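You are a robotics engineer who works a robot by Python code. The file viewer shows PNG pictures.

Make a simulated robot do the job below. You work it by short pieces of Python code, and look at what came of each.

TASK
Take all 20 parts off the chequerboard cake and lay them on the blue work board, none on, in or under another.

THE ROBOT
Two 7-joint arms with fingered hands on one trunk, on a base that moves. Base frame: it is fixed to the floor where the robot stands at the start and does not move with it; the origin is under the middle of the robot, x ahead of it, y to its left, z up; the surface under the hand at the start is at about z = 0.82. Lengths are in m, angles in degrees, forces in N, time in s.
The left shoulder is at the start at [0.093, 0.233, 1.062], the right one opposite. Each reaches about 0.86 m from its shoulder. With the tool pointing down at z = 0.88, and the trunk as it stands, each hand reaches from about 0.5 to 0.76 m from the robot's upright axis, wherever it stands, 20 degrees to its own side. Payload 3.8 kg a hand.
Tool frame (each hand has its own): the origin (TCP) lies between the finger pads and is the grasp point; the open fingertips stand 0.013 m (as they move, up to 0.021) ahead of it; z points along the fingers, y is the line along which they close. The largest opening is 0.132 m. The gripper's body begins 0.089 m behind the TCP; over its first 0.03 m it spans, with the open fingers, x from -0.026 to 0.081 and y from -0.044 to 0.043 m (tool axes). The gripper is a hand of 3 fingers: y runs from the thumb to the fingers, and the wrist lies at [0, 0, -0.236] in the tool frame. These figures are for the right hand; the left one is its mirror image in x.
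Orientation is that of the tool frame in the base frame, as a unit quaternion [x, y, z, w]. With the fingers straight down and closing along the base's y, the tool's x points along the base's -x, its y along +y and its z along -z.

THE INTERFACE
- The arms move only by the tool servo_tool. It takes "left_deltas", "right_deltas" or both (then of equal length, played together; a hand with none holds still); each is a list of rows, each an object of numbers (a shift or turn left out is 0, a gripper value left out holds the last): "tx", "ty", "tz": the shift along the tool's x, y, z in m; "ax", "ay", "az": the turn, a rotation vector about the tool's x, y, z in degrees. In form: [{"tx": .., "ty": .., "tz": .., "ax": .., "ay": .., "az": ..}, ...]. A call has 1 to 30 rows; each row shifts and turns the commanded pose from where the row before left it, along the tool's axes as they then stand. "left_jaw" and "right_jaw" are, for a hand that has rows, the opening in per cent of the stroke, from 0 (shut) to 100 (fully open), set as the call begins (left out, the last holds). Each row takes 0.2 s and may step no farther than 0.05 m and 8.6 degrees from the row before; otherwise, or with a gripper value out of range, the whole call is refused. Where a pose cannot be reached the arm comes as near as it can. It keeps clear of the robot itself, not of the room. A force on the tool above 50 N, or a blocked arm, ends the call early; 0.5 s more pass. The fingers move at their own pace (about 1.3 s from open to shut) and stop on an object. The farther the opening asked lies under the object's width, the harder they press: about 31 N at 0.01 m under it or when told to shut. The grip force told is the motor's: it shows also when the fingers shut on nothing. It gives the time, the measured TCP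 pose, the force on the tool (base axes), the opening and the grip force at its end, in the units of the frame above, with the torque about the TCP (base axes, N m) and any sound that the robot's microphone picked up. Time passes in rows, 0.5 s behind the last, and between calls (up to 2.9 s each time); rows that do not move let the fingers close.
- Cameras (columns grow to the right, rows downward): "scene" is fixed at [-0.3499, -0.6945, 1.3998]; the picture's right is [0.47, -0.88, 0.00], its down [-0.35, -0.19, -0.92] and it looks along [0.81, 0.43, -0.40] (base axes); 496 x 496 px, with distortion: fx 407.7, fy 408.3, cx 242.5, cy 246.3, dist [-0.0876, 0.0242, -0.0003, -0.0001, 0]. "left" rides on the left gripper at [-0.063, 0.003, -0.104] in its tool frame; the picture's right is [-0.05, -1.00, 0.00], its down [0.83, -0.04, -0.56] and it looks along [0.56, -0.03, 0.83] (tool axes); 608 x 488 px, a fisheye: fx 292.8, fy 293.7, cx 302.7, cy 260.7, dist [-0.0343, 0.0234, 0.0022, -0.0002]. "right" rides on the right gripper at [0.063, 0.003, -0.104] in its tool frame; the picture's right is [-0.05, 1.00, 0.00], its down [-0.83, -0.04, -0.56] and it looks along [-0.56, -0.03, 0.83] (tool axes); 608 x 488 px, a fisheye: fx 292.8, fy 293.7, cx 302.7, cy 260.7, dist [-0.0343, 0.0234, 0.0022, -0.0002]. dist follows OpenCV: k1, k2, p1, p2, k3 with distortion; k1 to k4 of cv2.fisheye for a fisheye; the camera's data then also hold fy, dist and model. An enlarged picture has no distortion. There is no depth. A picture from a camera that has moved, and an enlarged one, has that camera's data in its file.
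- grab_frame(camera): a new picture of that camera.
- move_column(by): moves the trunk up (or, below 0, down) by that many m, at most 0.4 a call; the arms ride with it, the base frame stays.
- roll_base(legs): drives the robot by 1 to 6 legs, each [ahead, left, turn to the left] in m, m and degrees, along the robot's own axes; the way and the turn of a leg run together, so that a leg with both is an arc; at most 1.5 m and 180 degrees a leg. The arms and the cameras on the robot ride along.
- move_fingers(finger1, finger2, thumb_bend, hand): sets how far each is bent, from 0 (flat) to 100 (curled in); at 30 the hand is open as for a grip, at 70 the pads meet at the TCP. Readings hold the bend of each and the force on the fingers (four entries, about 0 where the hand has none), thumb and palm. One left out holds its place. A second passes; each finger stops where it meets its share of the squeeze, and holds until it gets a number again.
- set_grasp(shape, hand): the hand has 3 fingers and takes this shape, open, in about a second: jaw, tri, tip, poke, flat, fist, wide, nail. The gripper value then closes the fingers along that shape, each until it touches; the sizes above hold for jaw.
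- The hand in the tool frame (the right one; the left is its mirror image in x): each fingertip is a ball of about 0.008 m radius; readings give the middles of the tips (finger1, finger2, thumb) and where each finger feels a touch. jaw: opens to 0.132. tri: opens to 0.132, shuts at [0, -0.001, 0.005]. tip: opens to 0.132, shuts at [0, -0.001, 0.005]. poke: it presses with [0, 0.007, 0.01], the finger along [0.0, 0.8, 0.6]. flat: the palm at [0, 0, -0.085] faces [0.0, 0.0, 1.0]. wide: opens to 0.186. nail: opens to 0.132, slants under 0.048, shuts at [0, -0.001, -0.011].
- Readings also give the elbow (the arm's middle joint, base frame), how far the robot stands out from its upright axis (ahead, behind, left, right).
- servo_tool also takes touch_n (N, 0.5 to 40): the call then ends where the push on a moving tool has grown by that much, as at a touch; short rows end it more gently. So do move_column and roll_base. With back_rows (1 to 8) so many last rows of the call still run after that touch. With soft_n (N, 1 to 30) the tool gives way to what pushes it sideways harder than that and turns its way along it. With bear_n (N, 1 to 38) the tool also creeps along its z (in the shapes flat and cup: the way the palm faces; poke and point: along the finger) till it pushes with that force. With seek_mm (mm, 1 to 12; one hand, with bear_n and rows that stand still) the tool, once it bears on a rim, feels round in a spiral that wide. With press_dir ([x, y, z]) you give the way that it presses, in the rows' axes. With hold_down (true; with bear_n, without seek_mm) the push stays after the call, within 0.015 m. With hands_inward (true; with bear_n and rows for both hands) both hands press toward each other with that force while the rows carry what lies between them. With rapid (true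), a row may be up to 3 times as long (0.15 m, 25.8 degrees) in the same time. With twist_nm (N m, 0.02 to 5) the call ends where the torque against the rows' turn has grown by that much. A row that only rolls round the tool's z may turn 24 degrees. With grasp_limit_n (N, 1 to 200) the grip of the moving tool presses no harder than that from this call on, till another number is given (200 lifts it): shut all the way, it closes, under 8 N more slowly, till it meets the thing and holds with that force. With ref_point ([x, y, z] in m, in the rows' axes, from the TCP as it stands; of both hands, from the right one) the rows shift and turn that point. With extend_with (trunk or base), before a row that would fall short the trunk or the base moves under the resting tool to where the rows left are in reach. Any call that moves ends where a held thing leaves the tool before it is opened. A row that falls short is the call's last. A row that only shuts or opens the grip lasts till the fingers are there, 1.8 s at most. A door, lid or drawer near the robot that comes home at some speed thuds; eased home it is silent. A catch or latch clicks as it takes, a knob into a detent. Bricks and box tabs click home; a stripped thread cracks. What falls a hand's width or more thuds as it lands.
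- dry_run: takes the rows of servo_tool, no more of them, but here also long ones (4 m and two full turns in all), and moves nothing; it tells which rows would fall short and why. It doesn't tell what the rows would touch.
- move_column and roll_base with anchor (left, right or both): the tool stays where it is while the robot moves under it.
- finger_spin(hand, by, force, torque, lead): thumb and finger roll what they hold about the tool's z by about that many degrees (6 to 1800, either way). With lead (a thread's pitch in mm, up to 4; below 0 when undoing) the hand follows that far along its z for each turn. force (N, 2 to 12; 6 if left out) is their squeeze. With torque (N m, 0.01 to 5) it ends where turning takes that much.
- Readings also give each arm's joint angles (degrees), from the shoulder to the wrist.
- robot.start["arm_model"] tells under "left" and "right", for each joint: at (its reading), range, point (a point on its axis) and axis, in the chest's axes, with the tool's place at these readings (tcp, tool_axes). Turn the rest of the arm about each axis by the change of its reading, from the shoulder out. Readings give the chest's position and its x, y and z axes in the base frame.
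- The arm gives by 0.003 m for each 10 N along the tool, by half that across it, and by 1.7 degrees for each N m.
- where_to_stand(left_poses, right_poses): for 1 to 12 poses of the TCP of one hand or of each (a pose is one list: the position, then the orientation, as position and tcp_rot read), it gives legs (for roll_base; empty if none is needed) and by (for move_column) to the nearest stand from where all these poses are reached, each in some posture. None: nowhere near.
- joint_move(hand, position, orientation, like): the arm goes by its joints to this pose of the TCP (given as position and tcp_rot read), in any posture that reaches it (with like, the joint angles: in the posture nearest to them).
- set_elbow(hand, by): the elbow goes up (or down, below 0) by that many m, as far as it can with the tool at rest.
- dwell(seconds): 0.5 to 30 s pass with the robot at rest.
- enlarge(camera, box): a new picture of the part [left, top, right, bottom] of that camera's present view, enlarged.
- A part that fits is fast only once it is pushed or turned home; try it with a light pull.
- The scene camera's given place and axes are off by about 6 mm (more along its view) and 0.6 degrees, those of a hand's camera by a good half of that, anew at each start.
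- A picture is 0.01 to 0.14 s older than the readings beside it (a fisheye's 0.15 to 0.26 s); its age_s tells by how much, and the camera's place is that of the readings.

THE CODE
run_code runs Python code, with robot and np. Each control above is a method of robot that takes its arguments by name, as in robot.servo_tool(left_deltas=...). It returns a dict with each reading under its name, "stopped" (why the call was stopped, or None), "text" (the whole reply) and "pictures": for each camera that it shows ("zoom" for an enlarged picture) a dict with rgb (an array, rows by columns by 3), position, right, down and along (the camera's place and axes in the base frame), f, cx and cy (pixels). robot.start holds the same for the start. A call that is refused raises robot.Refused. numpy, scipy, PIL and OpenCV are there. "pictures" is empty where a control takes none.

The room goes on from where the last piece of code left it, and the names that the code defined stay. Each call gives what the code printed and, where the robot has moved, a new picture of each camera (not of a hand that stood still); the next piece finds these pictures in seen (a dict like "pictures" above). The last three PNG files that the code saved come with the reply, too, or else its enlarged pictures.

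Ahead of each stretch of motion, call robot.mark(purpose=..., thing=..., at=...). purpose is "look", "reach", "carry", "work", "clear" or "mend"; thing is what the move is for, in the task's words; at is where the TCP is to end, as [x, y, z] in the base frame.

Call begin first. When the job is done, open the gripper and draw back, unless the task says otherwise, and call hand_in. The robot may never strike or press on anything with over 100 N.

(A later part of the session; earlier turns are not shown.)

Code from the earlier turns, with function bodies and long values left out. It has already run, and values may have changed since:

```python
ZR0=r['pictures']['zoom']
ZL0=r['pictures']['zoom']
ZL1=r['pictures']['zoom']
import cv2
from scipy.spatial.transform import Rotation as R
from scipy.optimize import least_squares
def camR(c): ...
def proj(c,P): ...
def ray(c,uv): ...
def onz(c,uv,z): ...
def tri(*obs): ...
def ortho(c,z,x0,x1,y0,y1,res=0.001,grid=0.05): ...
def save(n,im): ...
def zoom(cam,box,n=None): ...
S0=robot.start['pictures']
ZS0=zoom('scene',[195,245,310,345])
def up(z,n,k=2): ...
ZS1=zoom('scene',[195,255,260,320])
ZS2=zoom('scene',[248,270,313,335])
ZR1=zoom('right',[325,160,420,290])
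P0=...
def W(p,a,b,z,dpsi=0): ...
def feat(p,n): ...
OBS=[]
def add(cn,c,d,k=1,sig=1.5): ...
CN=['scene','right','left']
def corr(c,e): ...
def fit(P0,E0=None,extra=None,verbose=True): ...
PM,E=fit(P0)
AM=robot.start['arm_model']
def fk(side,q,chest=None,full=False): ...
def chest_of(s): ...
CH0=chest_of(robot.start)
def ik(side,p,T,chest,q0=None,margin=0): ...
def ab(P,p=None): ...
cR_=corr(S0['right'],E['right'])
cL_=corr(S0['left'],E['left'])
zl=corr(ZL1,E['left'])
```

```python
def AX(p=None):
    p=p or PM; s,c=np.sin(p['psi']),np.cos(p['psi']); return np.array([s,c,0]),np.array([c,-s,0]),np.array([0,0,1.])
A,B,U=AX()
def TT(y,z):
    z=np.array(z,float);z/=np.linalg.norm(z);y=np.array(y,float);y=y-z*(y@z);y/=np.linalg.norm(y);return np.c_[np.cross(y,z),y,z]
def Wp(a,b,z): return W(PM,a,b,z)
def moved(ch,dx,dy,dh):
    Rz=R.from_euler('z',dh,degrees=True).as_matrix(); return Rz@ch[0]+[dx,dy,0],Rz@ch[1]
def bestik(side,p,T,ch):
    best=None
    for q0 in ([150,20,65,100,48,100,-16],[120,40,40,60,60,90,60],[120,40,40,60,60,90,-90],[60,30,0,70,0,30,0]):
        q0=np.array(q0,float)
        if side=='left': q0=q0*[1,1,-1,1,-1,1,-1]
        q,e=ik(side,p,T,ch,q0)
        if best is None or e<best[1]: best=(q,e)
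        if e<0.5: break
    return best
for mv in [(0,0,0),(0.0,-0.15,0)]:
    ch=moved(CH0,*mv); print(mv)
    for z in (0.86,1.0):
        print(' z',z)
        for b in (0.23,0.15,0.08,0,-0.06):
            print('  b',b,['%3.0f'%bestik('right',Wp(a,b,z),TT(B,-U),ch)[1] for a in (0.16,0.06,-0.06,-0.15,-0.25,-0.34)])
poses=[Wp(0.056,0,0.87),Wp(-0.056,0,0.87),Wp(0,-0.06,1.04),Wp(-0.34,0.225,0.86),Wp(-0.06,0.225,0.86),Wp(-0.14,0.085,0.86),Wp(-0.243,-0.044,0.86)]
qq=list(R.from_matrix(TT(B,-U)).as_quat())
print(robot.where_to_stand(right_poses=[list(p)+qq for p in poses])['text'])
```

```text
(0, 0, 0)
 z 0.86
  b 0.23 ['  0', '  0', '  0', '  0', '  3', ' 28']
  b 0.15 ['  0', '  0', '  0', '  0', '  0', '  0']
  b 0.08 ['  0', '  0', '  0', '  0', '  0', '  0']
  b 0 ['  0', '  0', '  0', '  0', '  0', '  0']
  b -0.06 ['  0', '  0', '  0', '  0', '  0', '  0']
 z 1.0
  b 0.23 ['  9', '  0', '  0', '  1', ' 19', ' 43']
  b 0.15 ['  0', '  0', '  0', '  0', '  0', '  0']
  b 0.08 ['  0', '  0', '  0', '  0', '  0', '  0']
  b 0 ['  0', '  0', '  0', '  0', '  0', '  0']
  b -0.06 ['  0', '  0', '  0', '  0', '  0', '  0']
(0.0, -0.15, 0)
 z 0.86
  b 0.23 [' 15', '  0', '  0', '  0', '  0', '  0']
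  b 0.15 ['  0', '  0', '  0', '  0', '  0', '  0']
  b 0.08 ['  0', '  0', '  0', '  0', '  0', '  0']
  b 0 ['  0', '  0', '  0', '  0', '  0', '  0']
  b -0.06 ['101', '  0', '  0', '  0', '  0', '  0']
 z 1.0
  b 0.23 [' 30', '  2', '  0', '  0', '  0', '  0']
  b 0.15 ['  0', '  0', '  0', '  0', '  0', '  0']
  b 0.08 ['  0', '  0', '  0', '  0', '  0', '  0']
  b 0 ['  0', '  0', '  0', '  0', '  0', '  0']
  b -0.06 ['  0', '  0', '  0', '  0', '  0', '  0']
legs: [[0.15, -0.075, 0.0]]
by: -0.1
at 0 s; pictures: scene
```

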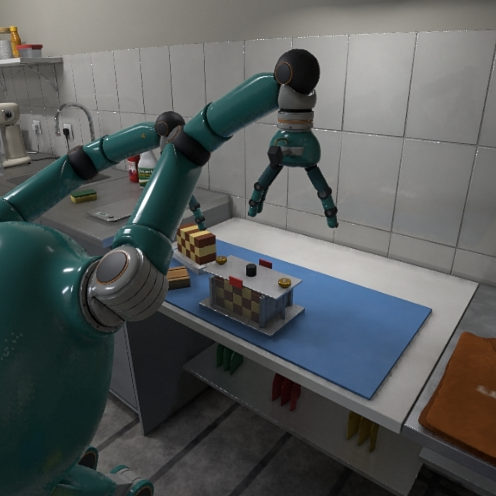

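```python
ST=robot.start
def pose(side,s=None):
    s=s or ST; return np.array(s[side+'_position'],float),R.from_quat(s[side+'_tcp_rot']).as_matrix()
def rows_from(p0,T0,PS):
    rows=[]
    for p,T in PS:
        d=T0.T@(p-p0); w=np.degrees(R.from_matrix(T0.T@T).as_rotvec())
        rows.append(dict(tx=float(d[0]),ty=float(d[1]),tz=float(d[2]),ax=float(w[0]),ay=float(w[1]),az=float(w[2]))); p0,T0=p,T
    return rows
def dry(side,PS):
    r=robot.dry_run(**{side+'_deltas':rows_from(*pose(side),PS)}); return r['text']
def tilt(y,deg):
    t=np.radians(deg); z=np.sin(t)*B-np.cos(t)*U; return TT(y*(np.cos(t)*B+np.sin(t)*U),z)
for sy in (1,-1):
    T=TT(sy*B,-U); print('---- sy',sy)
    print(dry('right',[(Wp(-0.098,0,1.0),T),(Wp(-0.098,0,0.95),T),(Wp(0,0,0.955),T),(Wp(0,0,1.0),T),(Wp(-0.245,-0.044,0.98),T),(Wp(-0.245,-0.044,0.855),T),(Wp(0,-0.059,1.0),T),(Wp(0,-0.059,0.945),T),(Wp(0,-0.059,1.04),T),(Wp(-0.278,0.19,0.87),tilt(sy,65)),(Wp(-0.278,0.075,0.87),tilt(sy,65))]))
    print(dry('right',[(Wp(0,0,1.0),T),(Wp(0.056,0,0.87),T),(Wp(0.056,0,0.98),T),(Wp(0.19,0.228,0.92),T),(Wp(0.19,0.228,0.855),T),(Wp(0.0,0.228,0.92),T),(Wp(0.0,0.228,0.855),T),(Wp(-0.17,0.228,0.92),T),(Wp(-0.17,0.228,0.855),T),(Wp(0.16,0,0.98),T),(Wp(0.16,0,0.855),T)]))
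```

```text
---- sy 1
right hand would fall short: row 1, 2, 3, 4, 5, 7 (row 1: the arm would meet the other arm; short by 0.093 m and 44.0 degrees; another posture of the arm reaches the last pose; with extend_with the robot looks for a place from which the rows are in reach)
right fingertips at the last pose, as now bent (base frame): [[0.504, -0.562, 0.934], [0.5, -0.586, 0.934], [0.439, -0.562, 0.8]]
right hand would fall short: row 1, 2, 4, 5, 6, 7, 8, 10, 11 (row 1: the arm would meet the other arm; short by 0.037 m and 14.0 degrees; the last pose is in reach with the trunk moved by 0.05 m; with extend_with the robot looks for a place from which the rows are in reach)
right fingertips at the last pose, as now bent (base frame): [[0.55, -0.125, 0.849], [0.546, -0.149, 0.849], [0.402, -0.109, 0.85]]
---- sy -1
every row is in reach
right fingertips at the last pose, as now bent (base frame): [[0.438, -0.574, 0.8], [0.443, -0.551, 0.8], [0.502, -0.574, 0.936]]
right hand would fall short: row 2, 4, 5, 6, 7, 8, 10, 11 (row 2: the arm would meet the other arm; short by 0.057 m and 0.0 degrees; the last pose is in reach with the trunk moved by 0.05 m; with extend_with the robot looks for a place from which the rows are in reach)
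right fingertips at the last pose, as now bent (base frame): [[0.4, -0.121, 0.849], [0.405, -0.098, 0.849], [0.549, -0.137, 0.85]]
at 0 s; pictures: scene
```

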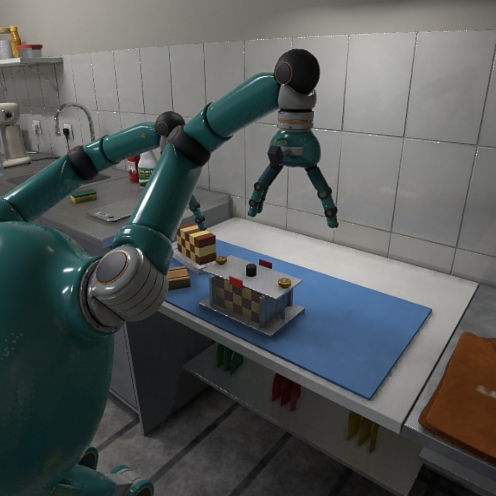

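```python
TL0=pose('left')[1]
print(dry('left',[(Wp(0.098,0,1.0),TL0),(Wp(0.098,0,0.95),TL0),(Wp(0.098,0,0.99),TL0),(Wp(0.39,-0.03,0.99),TL0),(Wp(0.39,-0.03,0.845),TL0),(Wp(0.39,-0.03,1.0),TL0)]))
for yaw in (-45,-90,45,79):
    T=R.from_euler('z',yaw,degrees=True).as_matrix()@TL0
    print(yaw,dry('left',[(Wp(0.098,0,1.0),T),(Wp(0.098,0,0.95),T),(Wp(0.098,0,0.99),T),(Wp(0.39,-0.03,0.99),T),(Wp(0.39,-0.03,0.845),T),(Wp(0.39,-0.03,1.0),T)]))
```

```text
every row is in reach
left fingertips at the last pose, as now bent (base frame): [[0.501, 0.183, 0.995], [0.477, 0.183, 0.995], [0.489, 0.034, 0.996]]
-45 every row is in reach
left fingertips at the last pose, as now bent (base frame): [[0.55, 0.153, 0.995], [0.533, 0.17, 0.995], [0.436, 0.056, 0.996]]
-90 every row is in reach
left fingertips at the last pose, as now bent (base frame): [[0.563, 0.097, 0.995], [0.563, 0.121, 0.995], [0.414, 0.109, 0.996]]
45 every row is in reach
left fingertips at the last pose, as now bent (base frame): [[0.445, 0.17, 0.995], [0.428, 0.153, 0.995], [0.542, 0.056, 0.996]]
79 every row is in reach
left fingertips at the last pose, as now bent (base frame): [[0.419, 0.135, 0.995], [0.414, 0.111, 0.995], [0.563, 0.095, 0.996]]
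at 0 s; pictures: scene
```

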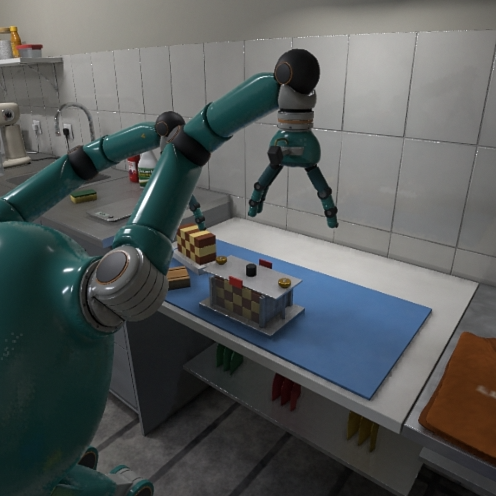

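```python
from scipy.spatial.transform import Slerp
def path(p0,T0,WPs,step=0.04,astep=7.5,blend=0.03,acc=0.4):
    P=[np.array(p0,float)]+[np.array(w[0],float) for w in WPs]; Ts=[T0]+[w[1] for w in WPs]
    bl=[0]+[(w[2] if len(w)>2 else blend) for w in WPs]
    n=len(P); sl=Slerp(np.arange(n),R.from_matrix(np.array(Ts)))
    L=[max(np.linalg.norm(P[i+1]-P[i]),1e-9) for i in range(n-1)]
    ss=np.linspace(0,n-1,(n-1)*200+1); pos=[]
    lin=lambda s:(lambda i:P[i]+(P[i+1]-P[i])*(s-i))(min(int(s),n-2))
    for s in ss:
        q=lin(s); i=int(round(s))
        if 0<i<n-1 and bl[i]>0:
            f0=min(bl[i]/L[i-1],0.5); f1=min(bl[i]/L[i],0.5)
            if i-f0<s<i+f1:
                t=0.5*(s-(i-f0))/f0 if s<i else 0.5+0.5*(s-i)/f1
                q=(1-t)**2*lin(i-f0)+2*t*(1-t)*P[i]+t*t*lin(i+f1)
        pos.append(q)
    pos=np.array(pos); rot=sl(ss)
    dc=np.maximum(np.linalg.norm(np.diff(pos,axis=0),axis=1)/step,np.degrees((rot[:-1].inv()*rot[1:]).magnitude())/astep)+1e-9
    C=np.r_[0,np.cumsum(dc)]; N=1
    while True:
        v=np.array([min(1,acc*(k+1),acc*(N-k)) for k in range(N)])
        if v.sum()>=C[-1]: break
        N+=1
    cs=np.cumsum(v)/v.sum()*C[-1]; s2=np.clip(np.interp(cs,C,ss),0,n-1)
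    return [(np.array([np.interp(s,ss,pos[:,k]) for k in range(3)]),sl(s).as_matrix()) for s in s2]
ZERO=dict(tx=0,ty=0,tz=0,ax=0,ay=0,az=0)
def show(r,side):
    p,T=pose(side,r)
    print('t %.1f'%r['time'],side,'abz',ab(p),p[2],'z-axis',T[:,2],'y-axis(a,b)',np.array([T[:,1]@A,T[:,1]@B]),'F',r[side+'_force'],'gap',r[side+'_finger_gap'],'grip',r[side+'_gripper_force'],'ff',r[side+'_finger forces'],'q',r[side+'_joint angles'],'STOP' if r['stopped'] else '',r['stopped'] or '')
    ex=[l for l in r['text'].split('\n') if not l.startswith(('time','left_','right_','trunk travel','robot x','stands out','chest '))]
    if ex: print('   ',ex)
def keep(r):
    global ST
    ST={**ST,**r}; return r
def go(side,WPs,jaw=None,step=0.04,astep=7.5,blend=0.03,acc=0.4,hold=0,quiet=False,**kw):
    p0,T0=pose(side); rows=rows_from(p0,T0,path(p0,T0,WPs,step,astep,blend,acc))+[ZERO]*hold
    assert len(rows)<=30,len(rows)
    if jaw is not None: kw[side+'_jaw']=float(jaw)
    r=keep(robot.servo_tool(**{side+'_deltas':rows},**kw))
    if not quiet or r['stopped']: show(r,side)
    return r
def grip(side,jaw,n=1,**kw):
    r=keep(robot.servo_tool(**{side+'_deltas':[ZERO]*n,side+'_jaw':float(jaw)},**kw)); show(r,side); return r
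def mark(purpose,thing,at): robot.mark(purpose=purpose,thing=thing,at=[round(float(x),4) for x in at])
mark('reach','left nut of the chequerboard cake',Wp(0.098,0,0.951))
r=keep(robot.set_grasp(shape='tip',hand='left')); print(r['left_fingertips'],r['left_bend'])
r=go('left',[(Wp(0.098,0,0.985),TL0)],jaw=36)
print(r['text'])
```

```text
[[-0.0119, 0.0734, 0.0045], [0.0118, 0.0741, 0.005], [-0.0003, -0.0753, 0.0044]] [30.0, 30.0, 30.0]
t 2.4 left abz [ 0.0986 -0.0022] 0.9838 z-axis [-0.002  0.002 -1.   ] y-axis(a,b) [ 0.9822 -0.1879] F [0.0, -0.1, -0.3] gap 0.0584 grip 3.1 ff [0.0, 0.0, 0.0, 0.1, 0.0, 0.1] q [140.6, 10.3, -72.3, 54.7, -75.1, 99.9, -13.1]  
    ["left joints allow a turn about the tool's z of: [160.0, -190.0]"]
time: 2.4
left_position: [0.4619, -0.1826, 0.9838]
left_tcp_rot: [0.0, 1.0, 0.001, -0.001]
left_force: [0.0, -0.1, -0.3]
left_torque: [0.0, -0.05, -0.02]
left_finger_gap: 0.0584
left_gripper_force: 3.1
left_shape: tip
left_bend: [54.0, 54.0, 51.0]
left_finger forces: [0.0, 0.0, 0.0, 0.1, 0.0, 0.1]
left_fingertips: [[-0.0123, 0.0335, 0.0064], [0.0121, 0.0338, 0.0055], [-0.0003, -0.0418, 0.0046]]
left_joint angles: [140.6, 10.3, -72.3, 54.7, -75.1, 99.9, -13.1]
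left_elbow: [0.3698, 0.096, 1.1628]
right_position: [0.3, -0.4376, 1.1588]
right_tcp_rot: [0.0, 1.0, -0.001, 0.0]
right_force: [0.4, -0.5, 0.8]
right_torque: [0.01, 0.0, 0.0]
right_finger_gap: 0.1319
right_gripper_force: 0.0
right_shape: jaw
right_bend: [30.0, 30.0, 30.0]
right_finger forces: [0.1, 0.0, 0.0, 0.0, 0.1, 0.0]
right_fingertips: [[0.0113, 0.0744, 0.0044], [-0.0121, 0.0734, 0.0051], [0.0002, -0.0752, 0.0041]]
right_joint angles: [152.0, 18.9, 67.7, 101.2, 47.6, 115.1, -16.6]
right_elbow: [0.3516, -0.1818, 1.2527]
left joints allow a turn about the tool's z of: [160.0, -190.0]
trunk travel left (down, up): [-0.35, 0.132]
robot x, y, heading: [-0.0019, 0.0017, -0.2]
stands out: [0.55, 0.28, 0.311, 0.524]
chest position: [0.0473, -0.0002, 1.0488]
chest axes: [[0.8743, 0.0001, -0.4854], [0.0, 1.0, 0.0001], [0.4854, 0.0, 0.8743]]
at 3 s; pictures: scene, left
```

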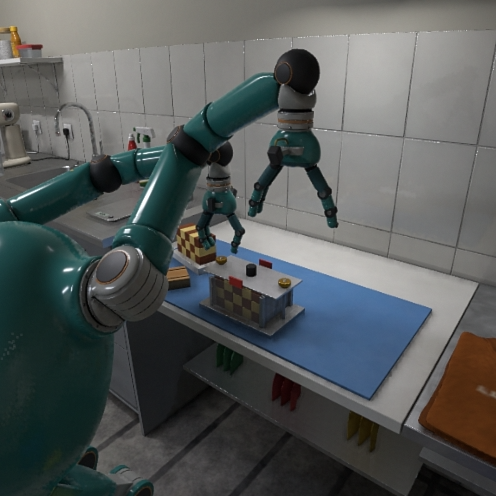

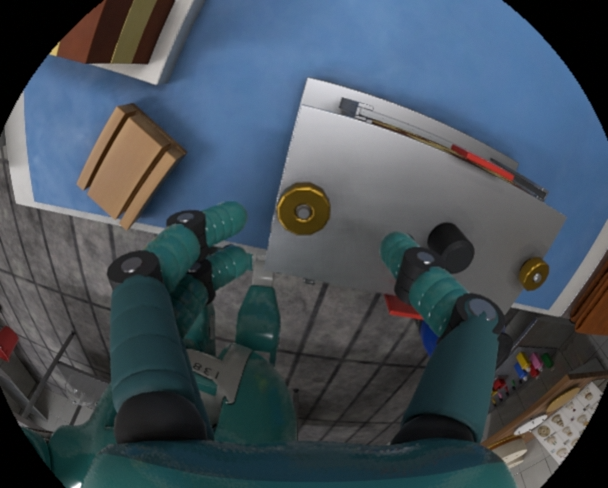

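```python
g=robot.grab_frame(camera='left'); print(g['text'][:900]); GL1=g['pictures']['left']
ZL2=zoom('left',[190,60,430,300]); up(ZL2,'z1.png')
ZL3=zoom('left',[400,120,590,330]); up(ZL3,'z2.png')
ZS3=zoom('scene',[185,200,265,280]); up(ZS3,'z3.png')
```

```text
taken
at 3 s; pictures: z1.png, z2.png, z3.png
```

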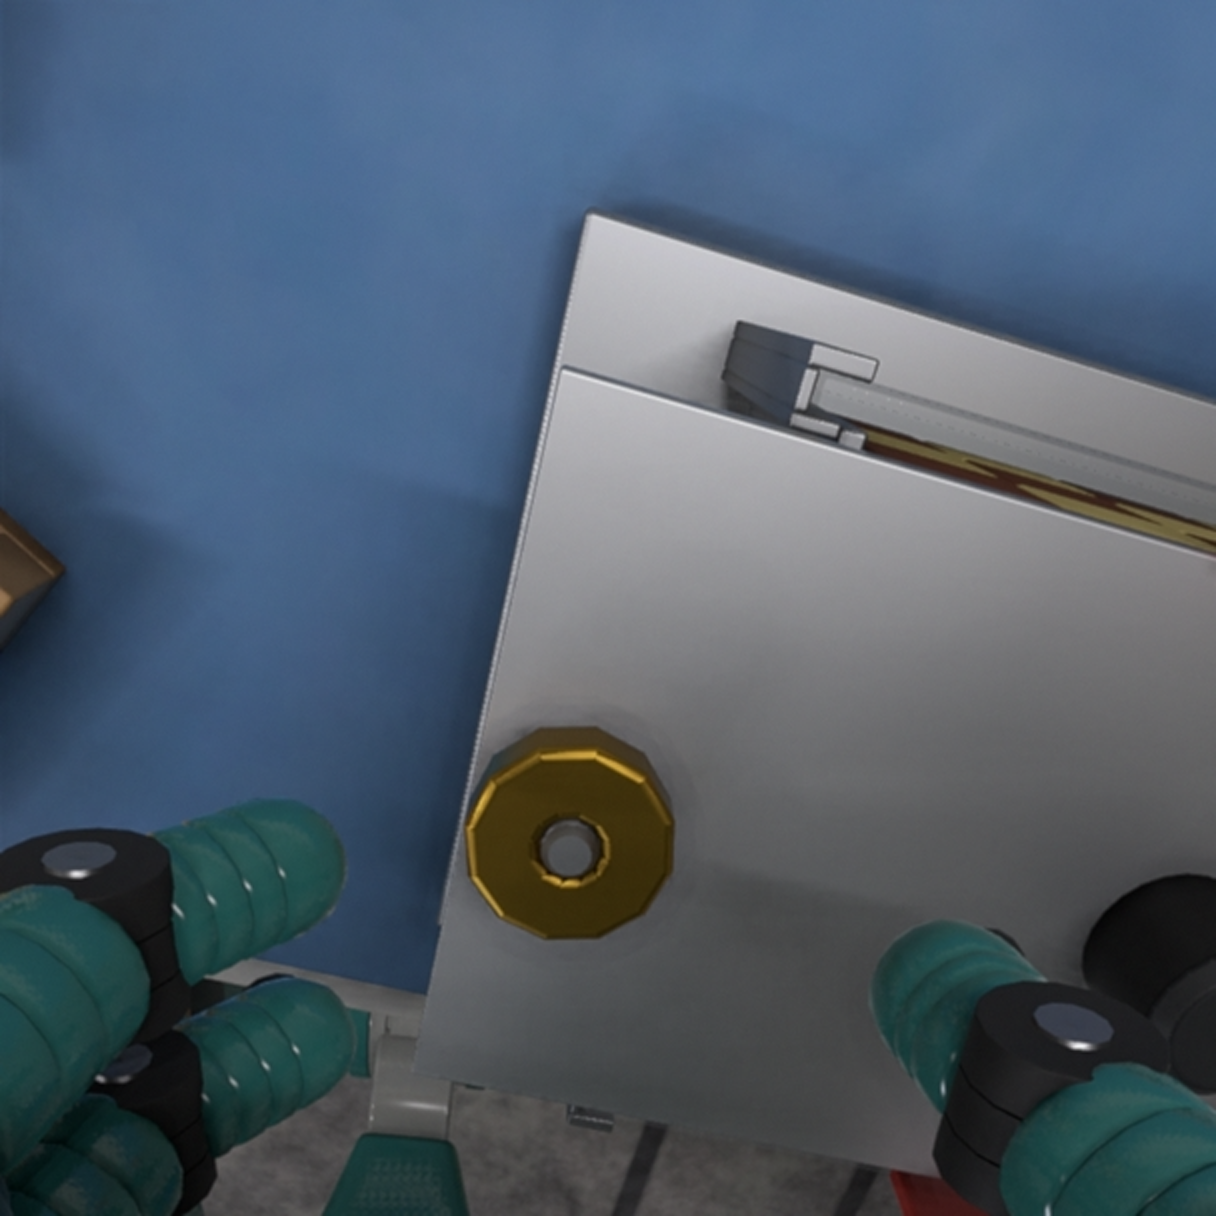

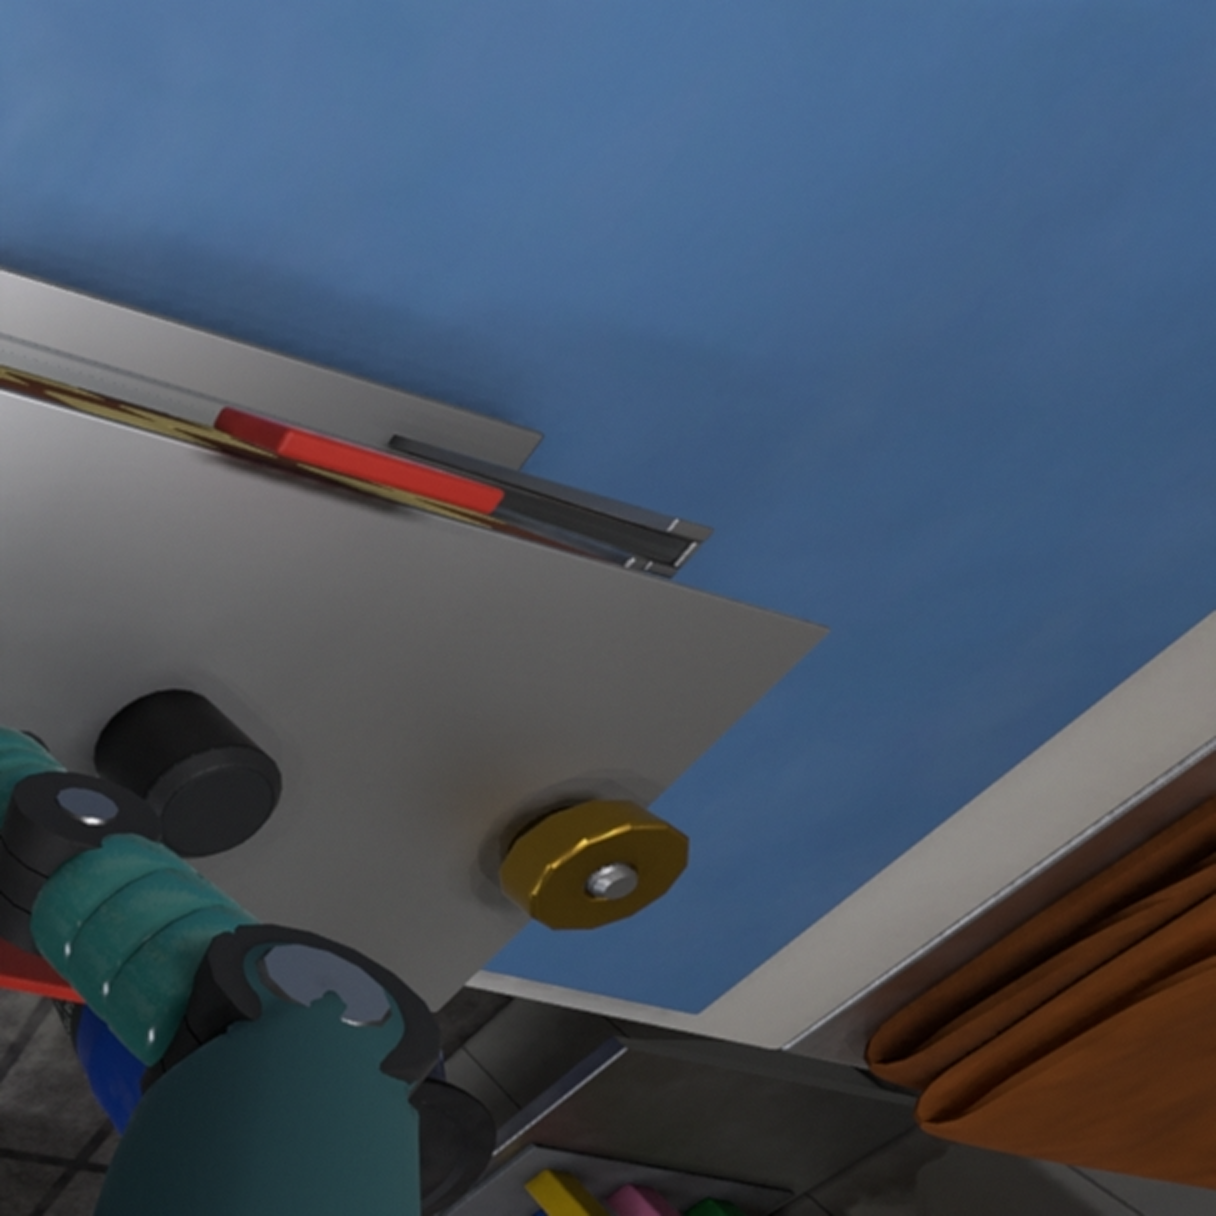

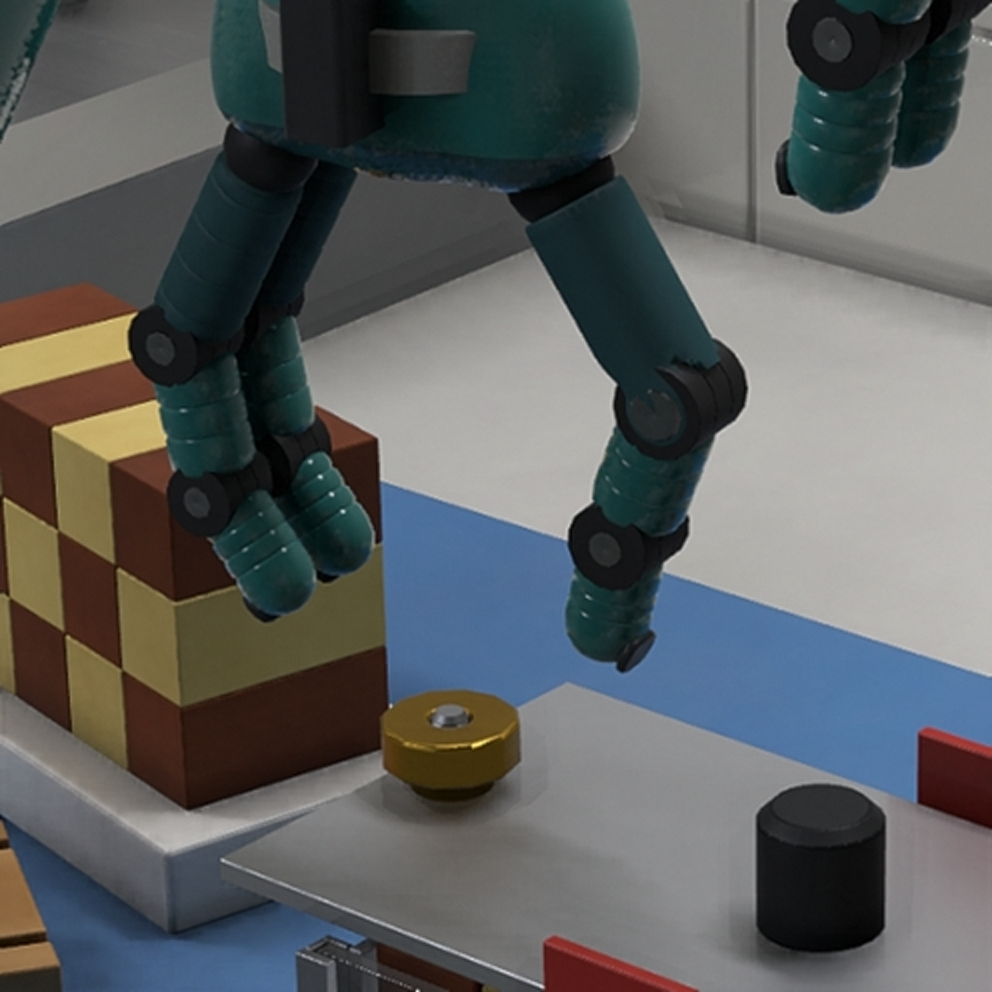

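```python
print(g.keys())
d=robot.dry_run(left_deltas=[ZERO]); print(d.keys(), d['text'])
add('left',ZL2,{'stud_L':(568,852),'lid_FL':(563,370),'lid_NL':(415,1072),'base_FL':(590,212),'post_FL':(812,343),'post0_FL':(738,322),'post_NL':(569,1124)},2,1.5)
add('left',ZL3,{'stud_R':(617,884),'lid_FR':(830,630),'base_FR':(543,435),'post_FR':(713,529),'knob':(219,808),'tab_FL':(292,431),'tab_FR':(504,490),'board_NR':(699,1014)},2,1.5)
PM1,E1=fit(P0)
```

```text
dict_keys(['stopped', 'text', 'taken', 'pictures'])
dict_keys(['stopped', 'text', 'every row is in reach', 'left fingertips at the last pose, as now bent (base frame)', 'pictures']) every row is in reach
left fingertips at the last pose, as now bent (base frame): [[0.476, -0.15, 0.979], [0.452, -0.15, 0.979], [0.464, -0.22, 0.98]]
cx=0.4450(1.8) cy=-0.2797(1.5) psi=0.1908(2.2) zb=0.8337(2.4) Ba=0.1127(0.4) Bb=0.0732(0.3) zB=0.8454(2.3) La=0.1126(0.4) Lb=0.0538(0.3) zL=0.9331(2.2) Sa=0.0979(0.4) zS=0.9503(2.2) zK=0.9591(2.2) Ta=0.0194(0.2) Tb=0.0605(0.3) zT=0.9482(2.2) zT0=0.9268(2.2) Pa=0.0823(0.3) Pb=0.0638(0.3) zP=0.9262(2.2) w=0.0279(0.2) Fb=0.0533(0.3) lo_a=-0.0003(0.2) lo_b=-0.0001(0.2) ta=-0.0004(0.3) tfa=-0.0000(0.4) bl=0.4434(1.8) br=-0.3638(1.6) bn=-0.1037(0.8) bf=0.2871(3.2) dpsi=0.0010(1.9)
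scene [-2.7954 -1.4765 13.373 ] [ 0.0071 -0.6816  0.3175]
right [-0.9628 -1.3703  2.7228] [ 0.2273 -0.4074 -0.017 ]
left [-0.0018  0.2814 -6.1159] [-0.2744 -0.1183 -0.0495]
rms 0.714807455744341
left knob [-0.9197  3.0884]
left lid_NR [-2.2674  1.1137]
left lid_NL [ 0.909  -2.6812]
right board_NL [1.2276 1.9791]
at 3 s; pictures: scene
```

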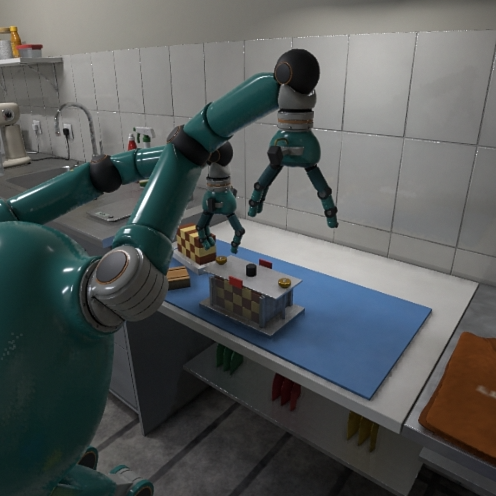

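```python
def camT(side):
    s=robot.start; p,T=pose(side,s); c=s['pictures'][side]; return T.T@(c['position']-p), camR(c)@T
CT={s:camT(s) for s in('left','right')}; print(CT)
def tcp_cam(side,c=None):
    c=c or robot.grab_frame(camera=side)['pictures'][side]
    T=R.from_matrix(camR(c).T@CT[side][1]).as_matrix(); return c['position']-T@CT[side][0],T
p,T=tcp_cam('left',GL1); print(p,T,ab(p))
_feat=feat; KP={}
def feat(p,n): return KP[n] if n in KP else _feat(p,n)
KP.update(k1=np.array([0.476,-0.150,0.979]),k2=np.array([0.452,-0.150,0.979]),k3=np.array([0.464,-0.220,0.980]))
for n in('k1','k2','k3'): print(n,proj(corr(ZL2,E1['left']),KP[n])*2,proj(corr(ZS3,E1['scene']),KP[n])*2)
add('left',ZL2,{'k1':(277,868),'k2':(294,1039),'k3':(940,988)},2,3)
add('scene',ZS3,{'k1':(342,542),'k2':(280,580),'k3':(601,626)},2,2)
PM1,E1=fit(P0)
```

```text
{'left': (array([-0.0639,  0.0021, -0.104 ]), array([[-0.0536, -0.9985,  0.0006],
       [ 0.8316, -0.045 , -0.5535],
       [ 0.5528, -0.0292,  0.8329]])), 'right': (array([ 0.064 ,  0.0042, -0.1039]), array([[-0.0521,  0.9987,  0.0005],
       [-0.8292, -0.0431, -0.5573],
       [-0.5566, -0.0294,  0.8303]]))}
[ 0.4616 -0.1822  0.9833] [[-1.      0.0027 -0.0008]
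 [ 0.0027  1.      0.0014]
 [ 0.0008  0.0014 -1.    ]] [ 0.0989 -0.0025]
k1 [[265.9104 843.8191]] [[338.9694 535.7889]]
k2 [[ 285.1911 1028.1375]] [[276.5294 576.7004]]
k3 [[885.0632 973.14  ]] [[600.6445 614.5638]]
cx=0.4468(0.5) cy=-0.2781(0.6) psi=0.1908(2.2) zb=0.8337(0.9) Ba=0.1127(0.4) Bb=0.0732(0.3) zB=0.8454(0.7) La=0.1126(0.4) Lb=0.0538(0.3) zL=0.9330(0.6) Sa=0.0979(0.4) zS=0.9502(0.6) zK=0.9590(0.6) Ta=0.0194(0.2) Tb=0.0605(0.3) zT=0.9482(0.6) zT0=0.9267(0.7) Pa=0.0823(0.3) Pb=0.0637(0.3) zP=0.9261(0.6) w=0.0279(0.2) Fb=0.0533(0.3) lo_a=-0.0003(0.2) lo_b=-0.0001(0.2) ta=-0.0004(0.3) tfa=0.0000(0.4) bl=0.4431(1.7) br=-0.3637(1.6) bn=-0.1036(0.8) bf=0.2872(3.2) dpsi=0.0011(1.9)
scene [-3.1001 -1.9101 15.4521] [ 0.0347 -0.6944  0.3171]
right [ 0.3238 -0.3339  3.7734] [ 0.1807 -0.3586 -0.0001]
left [-1.5284 -1.3205 -6.9094] [-0.256  -0.0906 -0.0359]
rms 0.907288404722197
left knob [-0.8675  3.0894]
left lid_NR [-2.2378  1.1285]
left lid_NL [ 0.9172 -2.6571]
right board_NL [1.016  1.9397]
left k3 [-21.91     0.0626]
at 3 s; pictures: none, as the robot has not moved
```

```python
for s,sg in(('left',-1),('right',1)): CT[s]=(np.array([0.063*sg,0.003,-0.104]),CT[s][1])
p,T=tcp_cam('left',GL1); print(p)
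KP.update(k1=p+T@[-0.0123,0.0335,0.0060],k2=p+T@[0.0121,0.0338,0.0057],k3=p+T@[-0.0003,-0.037,0.005])
OBS[:]=[o for o in OBS if not(o[0]=='left' and o[2]=='k3')]
PM,E=fit(P0); A,B,U=AX()
print(feat(PM,'stud_L'))
zs=corr(ZS3,E['scene']); 
# nut heights on its near side
S=feat(PM,'stud_L'); dv=S-zs['position']; dv[2]=0; dv/=np.linalg.norm(dv)
for nm,uv,rad in (('top',(452,746),0.0137),('bottom',(452,783),0.014),('neck',(452,802),0.009)):
    d=ray(zs,np.array(uv)/2); Q=S-dv*rad; t=((Q-zs['position'])@dv)/(d@dv); print(nm,(zs['position']+t*d)[2]-PM['zL'])
zl=corr(ZL2,E['left']); print('dia',np.linalg.norm(onz(zl,(234,424),PM['zS']-0.002)-onz(zl,(337.5,424),PM['zS']-0.002)))
```

```text
[ 0.4625 -0.1831  0.9832]
cx=0.4457(0.6) cy=-0.2784(0.6) psi=0.1906(2.2) zb=0.8322(0.9) Ba=0.1129(0.4) Bb=0.0734(0.3) zB=0.8439(0.7) La=0.1128(0.4) Lb=0.0539(0.3) zL=0.9318(0.6) Sa=0.0981(0.4) zS=0.9490(0.6) zK=0.9578(0.6) Ta=0.0195(0.2) Tb=0.0606(0.3) zT=0.9470(0.6) zT0=0.9255(0.7) Pa=0.0825(0.3) Pb=0.0639(0.3) zP=0.9249(0.6) w=0.0280(0.2) Fb=0.0534(0.3) lo_a=-0.0003(0.2) lo_b=-0.0001(0.2) ta=-0.0004(0.3) tfa=-0.0000(0.4) bl=0.4442(1.7) br=-0.3645(1.6) bn=-0.1039(0.8) bf=0.2878(3.2) dpsi=0.0012(1.9)
scene [-3.3544 -0.9564 12.7359] [ 0.0043 -0.7004  0.302 ]
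right [-0.1822 -1.5529  3.3219] [ 0.2274 -0.383  -0.0219]
left [-1.3692 -1.1115 -5.8431] [-0.3047 -0.1373 -0.0583]
rms 0.7244348402506122
left knob [-1.0142  3.2134]
left lid_NR [-2.3236  1.1998]
left lid_NL [ 0.6959 -2.579 ]
right board_NL [1.1038 1.9937]
[ 0.4643 -0.1821  0.949 ]
top 0.016311122236576048
bottom 0.008021366589257561
neck 0.0012108106946800978
dia 0.028615202536682392
at 3 s; pictures: none, as the robot has not moved
```

```python
def refresh(side):
    p,T=tcp_cam(side); ST[side+'_position']=list(p); ST[side+'_tcp_rot']=list(R.from_matrix(T).as_quat())
ST=dict(ST); refresh('left')
NL=feat(PM,'stud_L'); NL[2]=0.9485
r=go('left',[(NL,TL0)],step=0.008,touch_n=4)
print(r['left_position'],r['left_fingertips'])
z=zoom('left',[210,160,400,350],'z1.png'); z=zoom('scene',[192,225,252,285],'z2.png')
```

```text
t 4.4 left abz [0.1    0.0017] 0.9497 z-axis [ 0.  0. -1.] y-axis(a,b) [ 0.9819 -0.1895] F [-0.8, -1.0, -0.5] gap 0.0462 grip 0.2 ff [0.0, 0.0, 0.0, 0.0, 0.1, 0.0] q [137.3, 11.0, -73.8, 58.3, -76.8, 96.8, -11.8]  
    ["left joints allow a turn about the tool's z of: [160.0, -190.0]"]
[0.4663, -0.1805, 0.9497] [[-0.0123, 0.0312, 0.0061], [0.0121, 0.0309, 0.0059], [-0.0005, -0.0332, 0.0043]]
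at 4 s; pictures: scene, left, z1.png, z2.png
```

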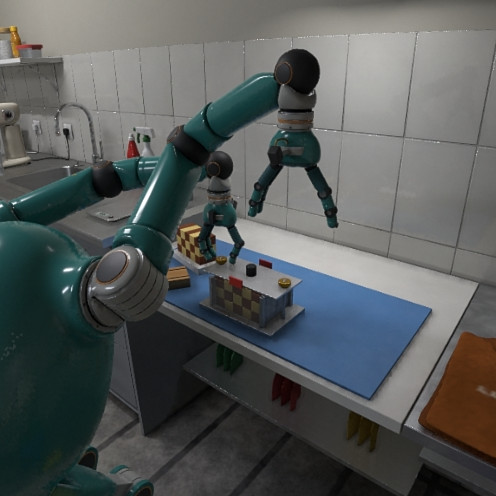

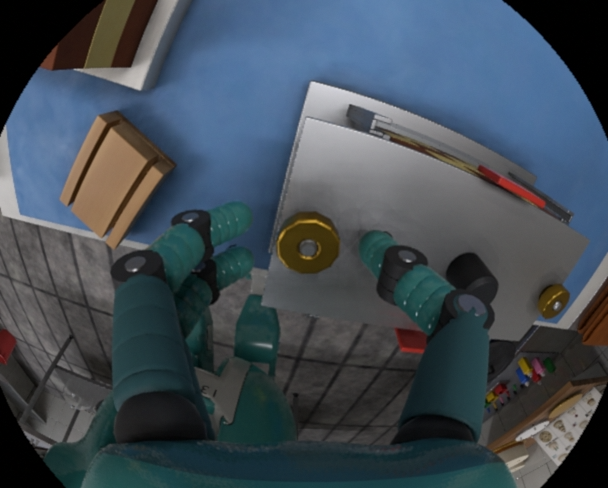

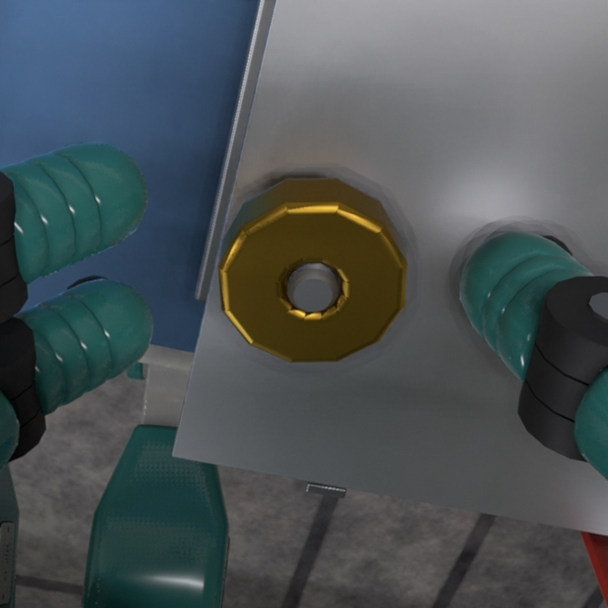

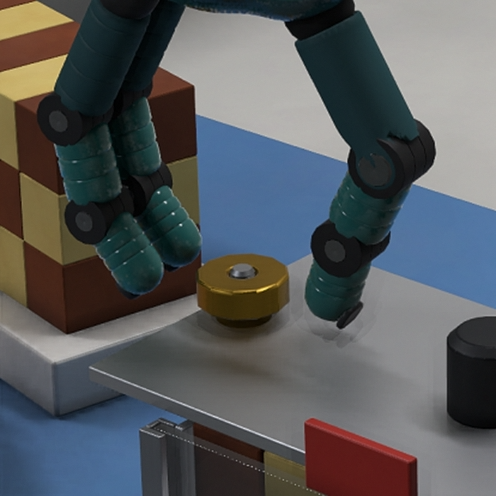

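```python
print(robot.dry_run(left_deltas=[ZERO])['text'])
zz=zoom('left',[210,160,400,350]); p,T=tcp_cam('left'); print(p)
zl=corr(zz,E['left'])
for dz in (0.0,0.0013):
    Q=onz(zl,(313,288),p[2]-dz); print('stud in tool',T.T@(Q-p))
print('tips px',proj(zl,[p+T@np.array(t) for t in r['left_fingertips']]))
print('lid',[T.T@(onz(zl,(173,457),p[2]-0.0185)-p)], T.T@(feat(PM,'lid_NL')-[0.4657,-0.1825,0.9503]))
```

```text
every row is in reach
left fingertips at the last pose, as now bent (base frame): [[0.478, -0.151, 0.944], [0.454, -0.152, 0.944], [0.466, -0.215, 0.945]]
[ 0.4653 -0.1802  0.9501]
stud in tool [-0.0008 -0.0011 -0.    ]
stud in tool [-0.     -0.0012  0.0013]
tips px [[ 95.2486 188.1077]
 [108.5705 327.8757]
 [521.8629 284.8901]]
lid [array([0.0514, 0.0232, 0.0186])] [0.0517 0.0247 0.0186]
at 4 s; pictures: scene, 041_zoom.png
```

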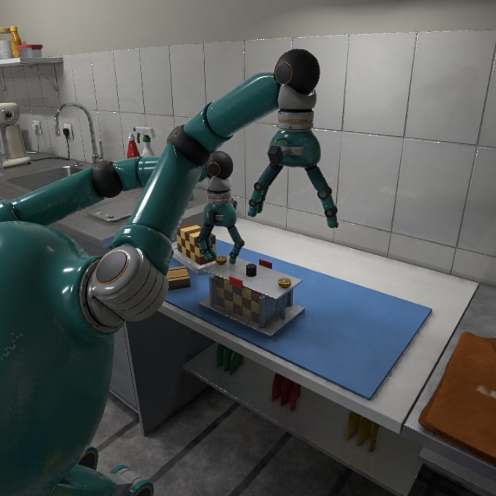

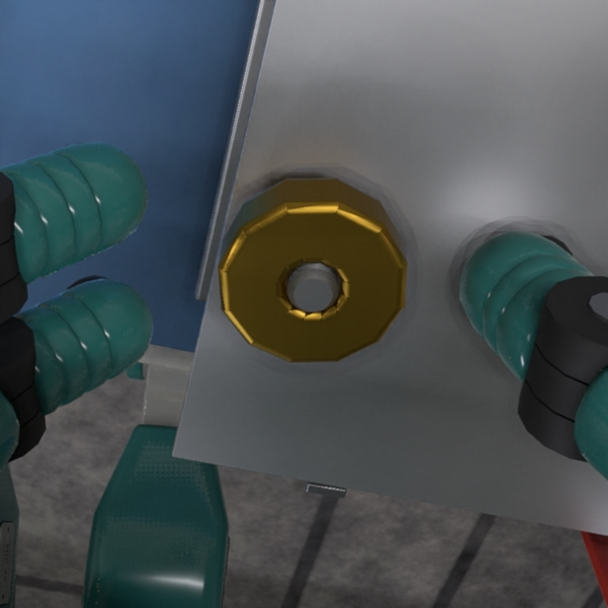

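```python
mark('work','left nut of the chequerboard cake',[0.4657,-0.1825,0.953])
r=keep(robot.finger_spin(hand='left',by=-540,lead=-2,force=8)); print(r['text'])
z=zoom('left',[210,160,400,350],'z1.png'); ZN1=zoom('scene',[192,225,252,285],'z2.png')
```

```text
time: 63.5
left_position: [0.4636, -0.1824, 0.9532]
left_tcp_rot: [0.006, 1.0, 0.001, 0.0]
left_force: [0.0, -0.1, 0.1]
left_mean force: [-0.07, 0.05, -0.03]
left_torque: [0.01, -0.01, 0.0]
left_finger_gap: 0.0267
left_gripper_force: 0.0
left_shape: tip
left_bend: [61.0, 61.0, 62.0]
left_finger forces: [0.0, 0.0, 0.0, 0.0, 0.0, 0.0]
left_fingertips: [[-0.0116, 0.0222, 0.005], [0.0116, 0.0223, 0.0053], [0.0003, -0.0234, 0.0046]]
left_joint angles: [136.6, 10.3, -71.2, 57.9, -79.0, 98.6, -12.0]
left_elbow: [0.3798, 0.1002, 1.1396]
right_position: [0.3, -0.4376, 1.1588]
right_tcp_rot: [0.0, 1.0, 0.0, 0.0]
right_force: [-0.5, 0.7, -0.1]
right_mean force: [-0.09, -0.11, -0.11]
right_torque: [0.01, 0.01, -0.02]
right_finger_gap: 0.1319
right_gripper_force: 0.0
right_shape: jaw
right_bend: [30.0, 30.0, 30.0]
right_finger forces: [0.0, 0.0, 0.0, 0.1, 0.0, 0.0]
right_fingertips: [[0.0113, 0.0744, 0.0044], [-0.0121, 0.0734, 0.0051], [0.0002, -0.0752, 0.0041]]
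right_joint angles: [152.0, 18.9, 67.7, 101.2, 47.6, 115.1, -16.6]
right_elbow: [0.3516, -0.1818, 1.2527]
trunk travel left (down, up): [-0.35, 0.131]
robot x, y, heading: [-0.0019, 0.0017, -0.2]
stands out: [0.551, 0.28, 0.311, 0.524]
chest position: [0.0474, -0.0001, 1.0488]
chest axes: [[0.8743, 0.0, -0.4855], [0.0, 1.0, 0.0], [0.4855, 0.0, 0.8743]]
fingers rolled: -540.0
strokes: 7
at 64 s; pictures: scene, left, z1.png, z2.png
```

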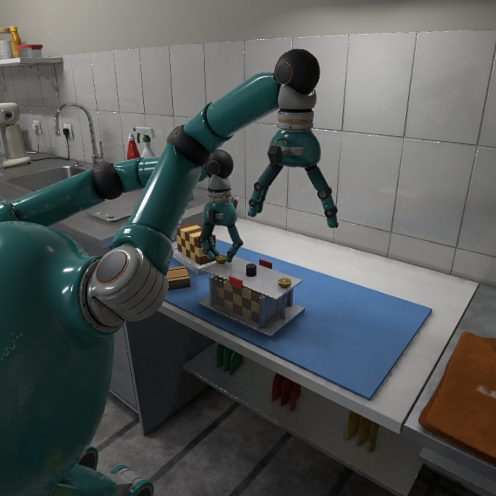

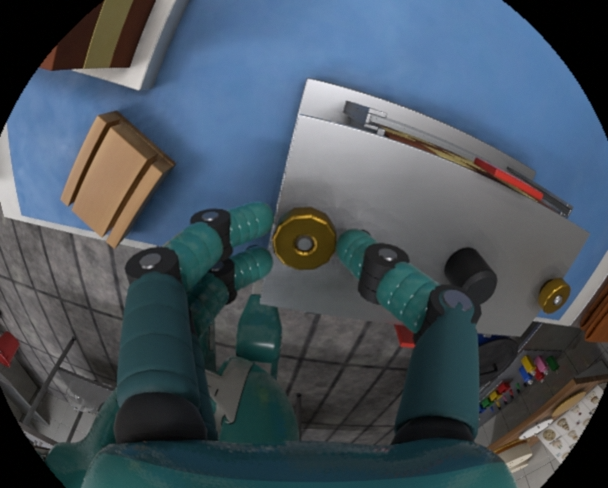

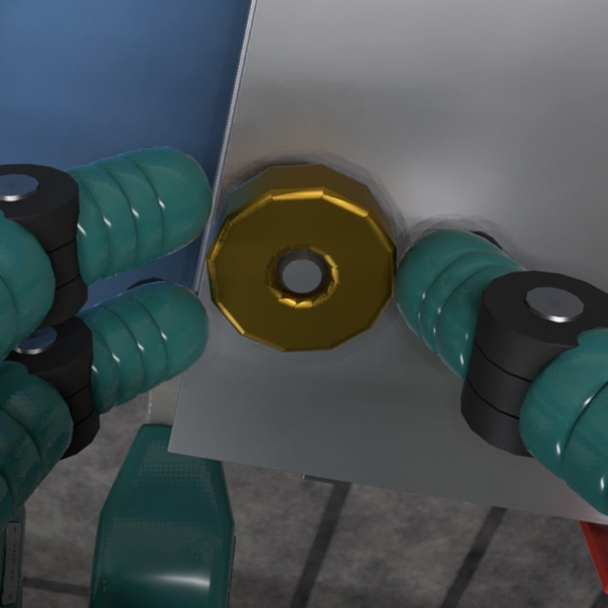

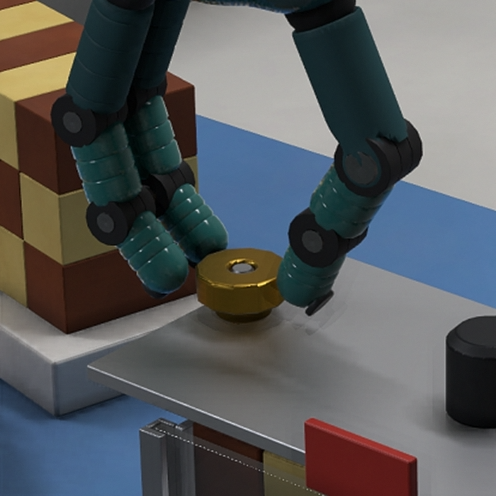

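```python
def rect(c,S,n=None,half=0.022,res=0.0001):
    c=corr(c,E['scene']); dv=S-c['position']; dv[2]=0; dv/=np.linalg.norm(dv); rt=np.cross(dv,U)
    t=np.arange(-half,half,res); X,Z=np.meshgrid(t,-t)
    P=S+X.ravel()[:,None]*rt+Z.ravel()[:,None]*U
    uv=proj(c,P).astype(np.float32); return cv2.remap(np.ascontiguousarray(c['rgb']),uv[:,0].reshape(X.shape),uv[:,1].reshape(X.shape),cv2.INTER_CUBIC)
SL=feat(PM,'stud_L')-[0,0,0.005]
i0,i1=rect(ZS3,SL),rect(ZN1,SL); save('z1.png',np.hstack([i0,i1]))
for im in(i0,i1):
    col=im[:,205:225].astype(float).mean(1); m=(col[:,0]-col[:,2])/(col.sum(1)+1)>0.2; idx=np.where(m)[0]; print(idx.min(),idx.max())
```

```text
121 375
102 358
at 64 s; pictures: z1.png
```

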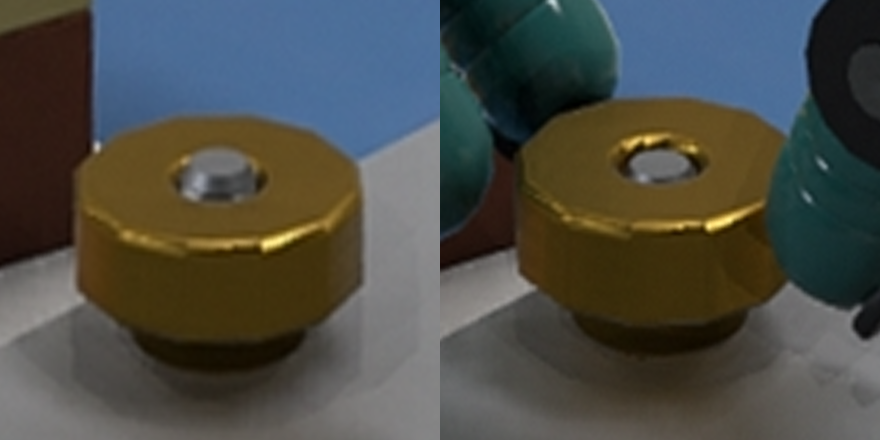

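```python
mark('work','left nut of the chequerboard cake',[0.4657,-0.1825,0.959])
r=keep(robot.finger_spin(hand='left',by=-1800,lead=-1.15,force=8)); show(r,'left'); print(r['left_position'],r['left_fingertips'])
z=zoom('left',[210,160,400,350],'z1.png'); ZN2=zoom('scene',[192,225,252,285],'z2.png')
save('z3.png',np.hstack([i0,rect(ZN2,SL)]))
```

```text
t 97.8 left abz [ 0.0959 -0.0011] 0.9609 z-axis [ 0.0067  0.0074 -0.9999] y-axis(a,b) [-1.     -0.0017] F [-1.2, -0.9, 0.0] gap 0.0165 grip 4.5 ff [0.5, 0.4, 0.0, 0.1, 0.1, 0.0] q [142.3, 11.1, -80.0, 56.8, -69.7, 94.2, 155.8] STOP it has come off its thread and is still held
    ['fingers rolled: -530.0', 'strokes: 4', 'stopped: it has come off its thread and is still held']
[0.4628, -0.184, 0.9609] [[-0.0123, 0.0125, 0.0052], [0.012, 0.0134, 0.0034], [0.0001, -0.0147, 0.0028]]
at 98 s; pictures: scene, left, z1.png, z2.png, z3.png
```

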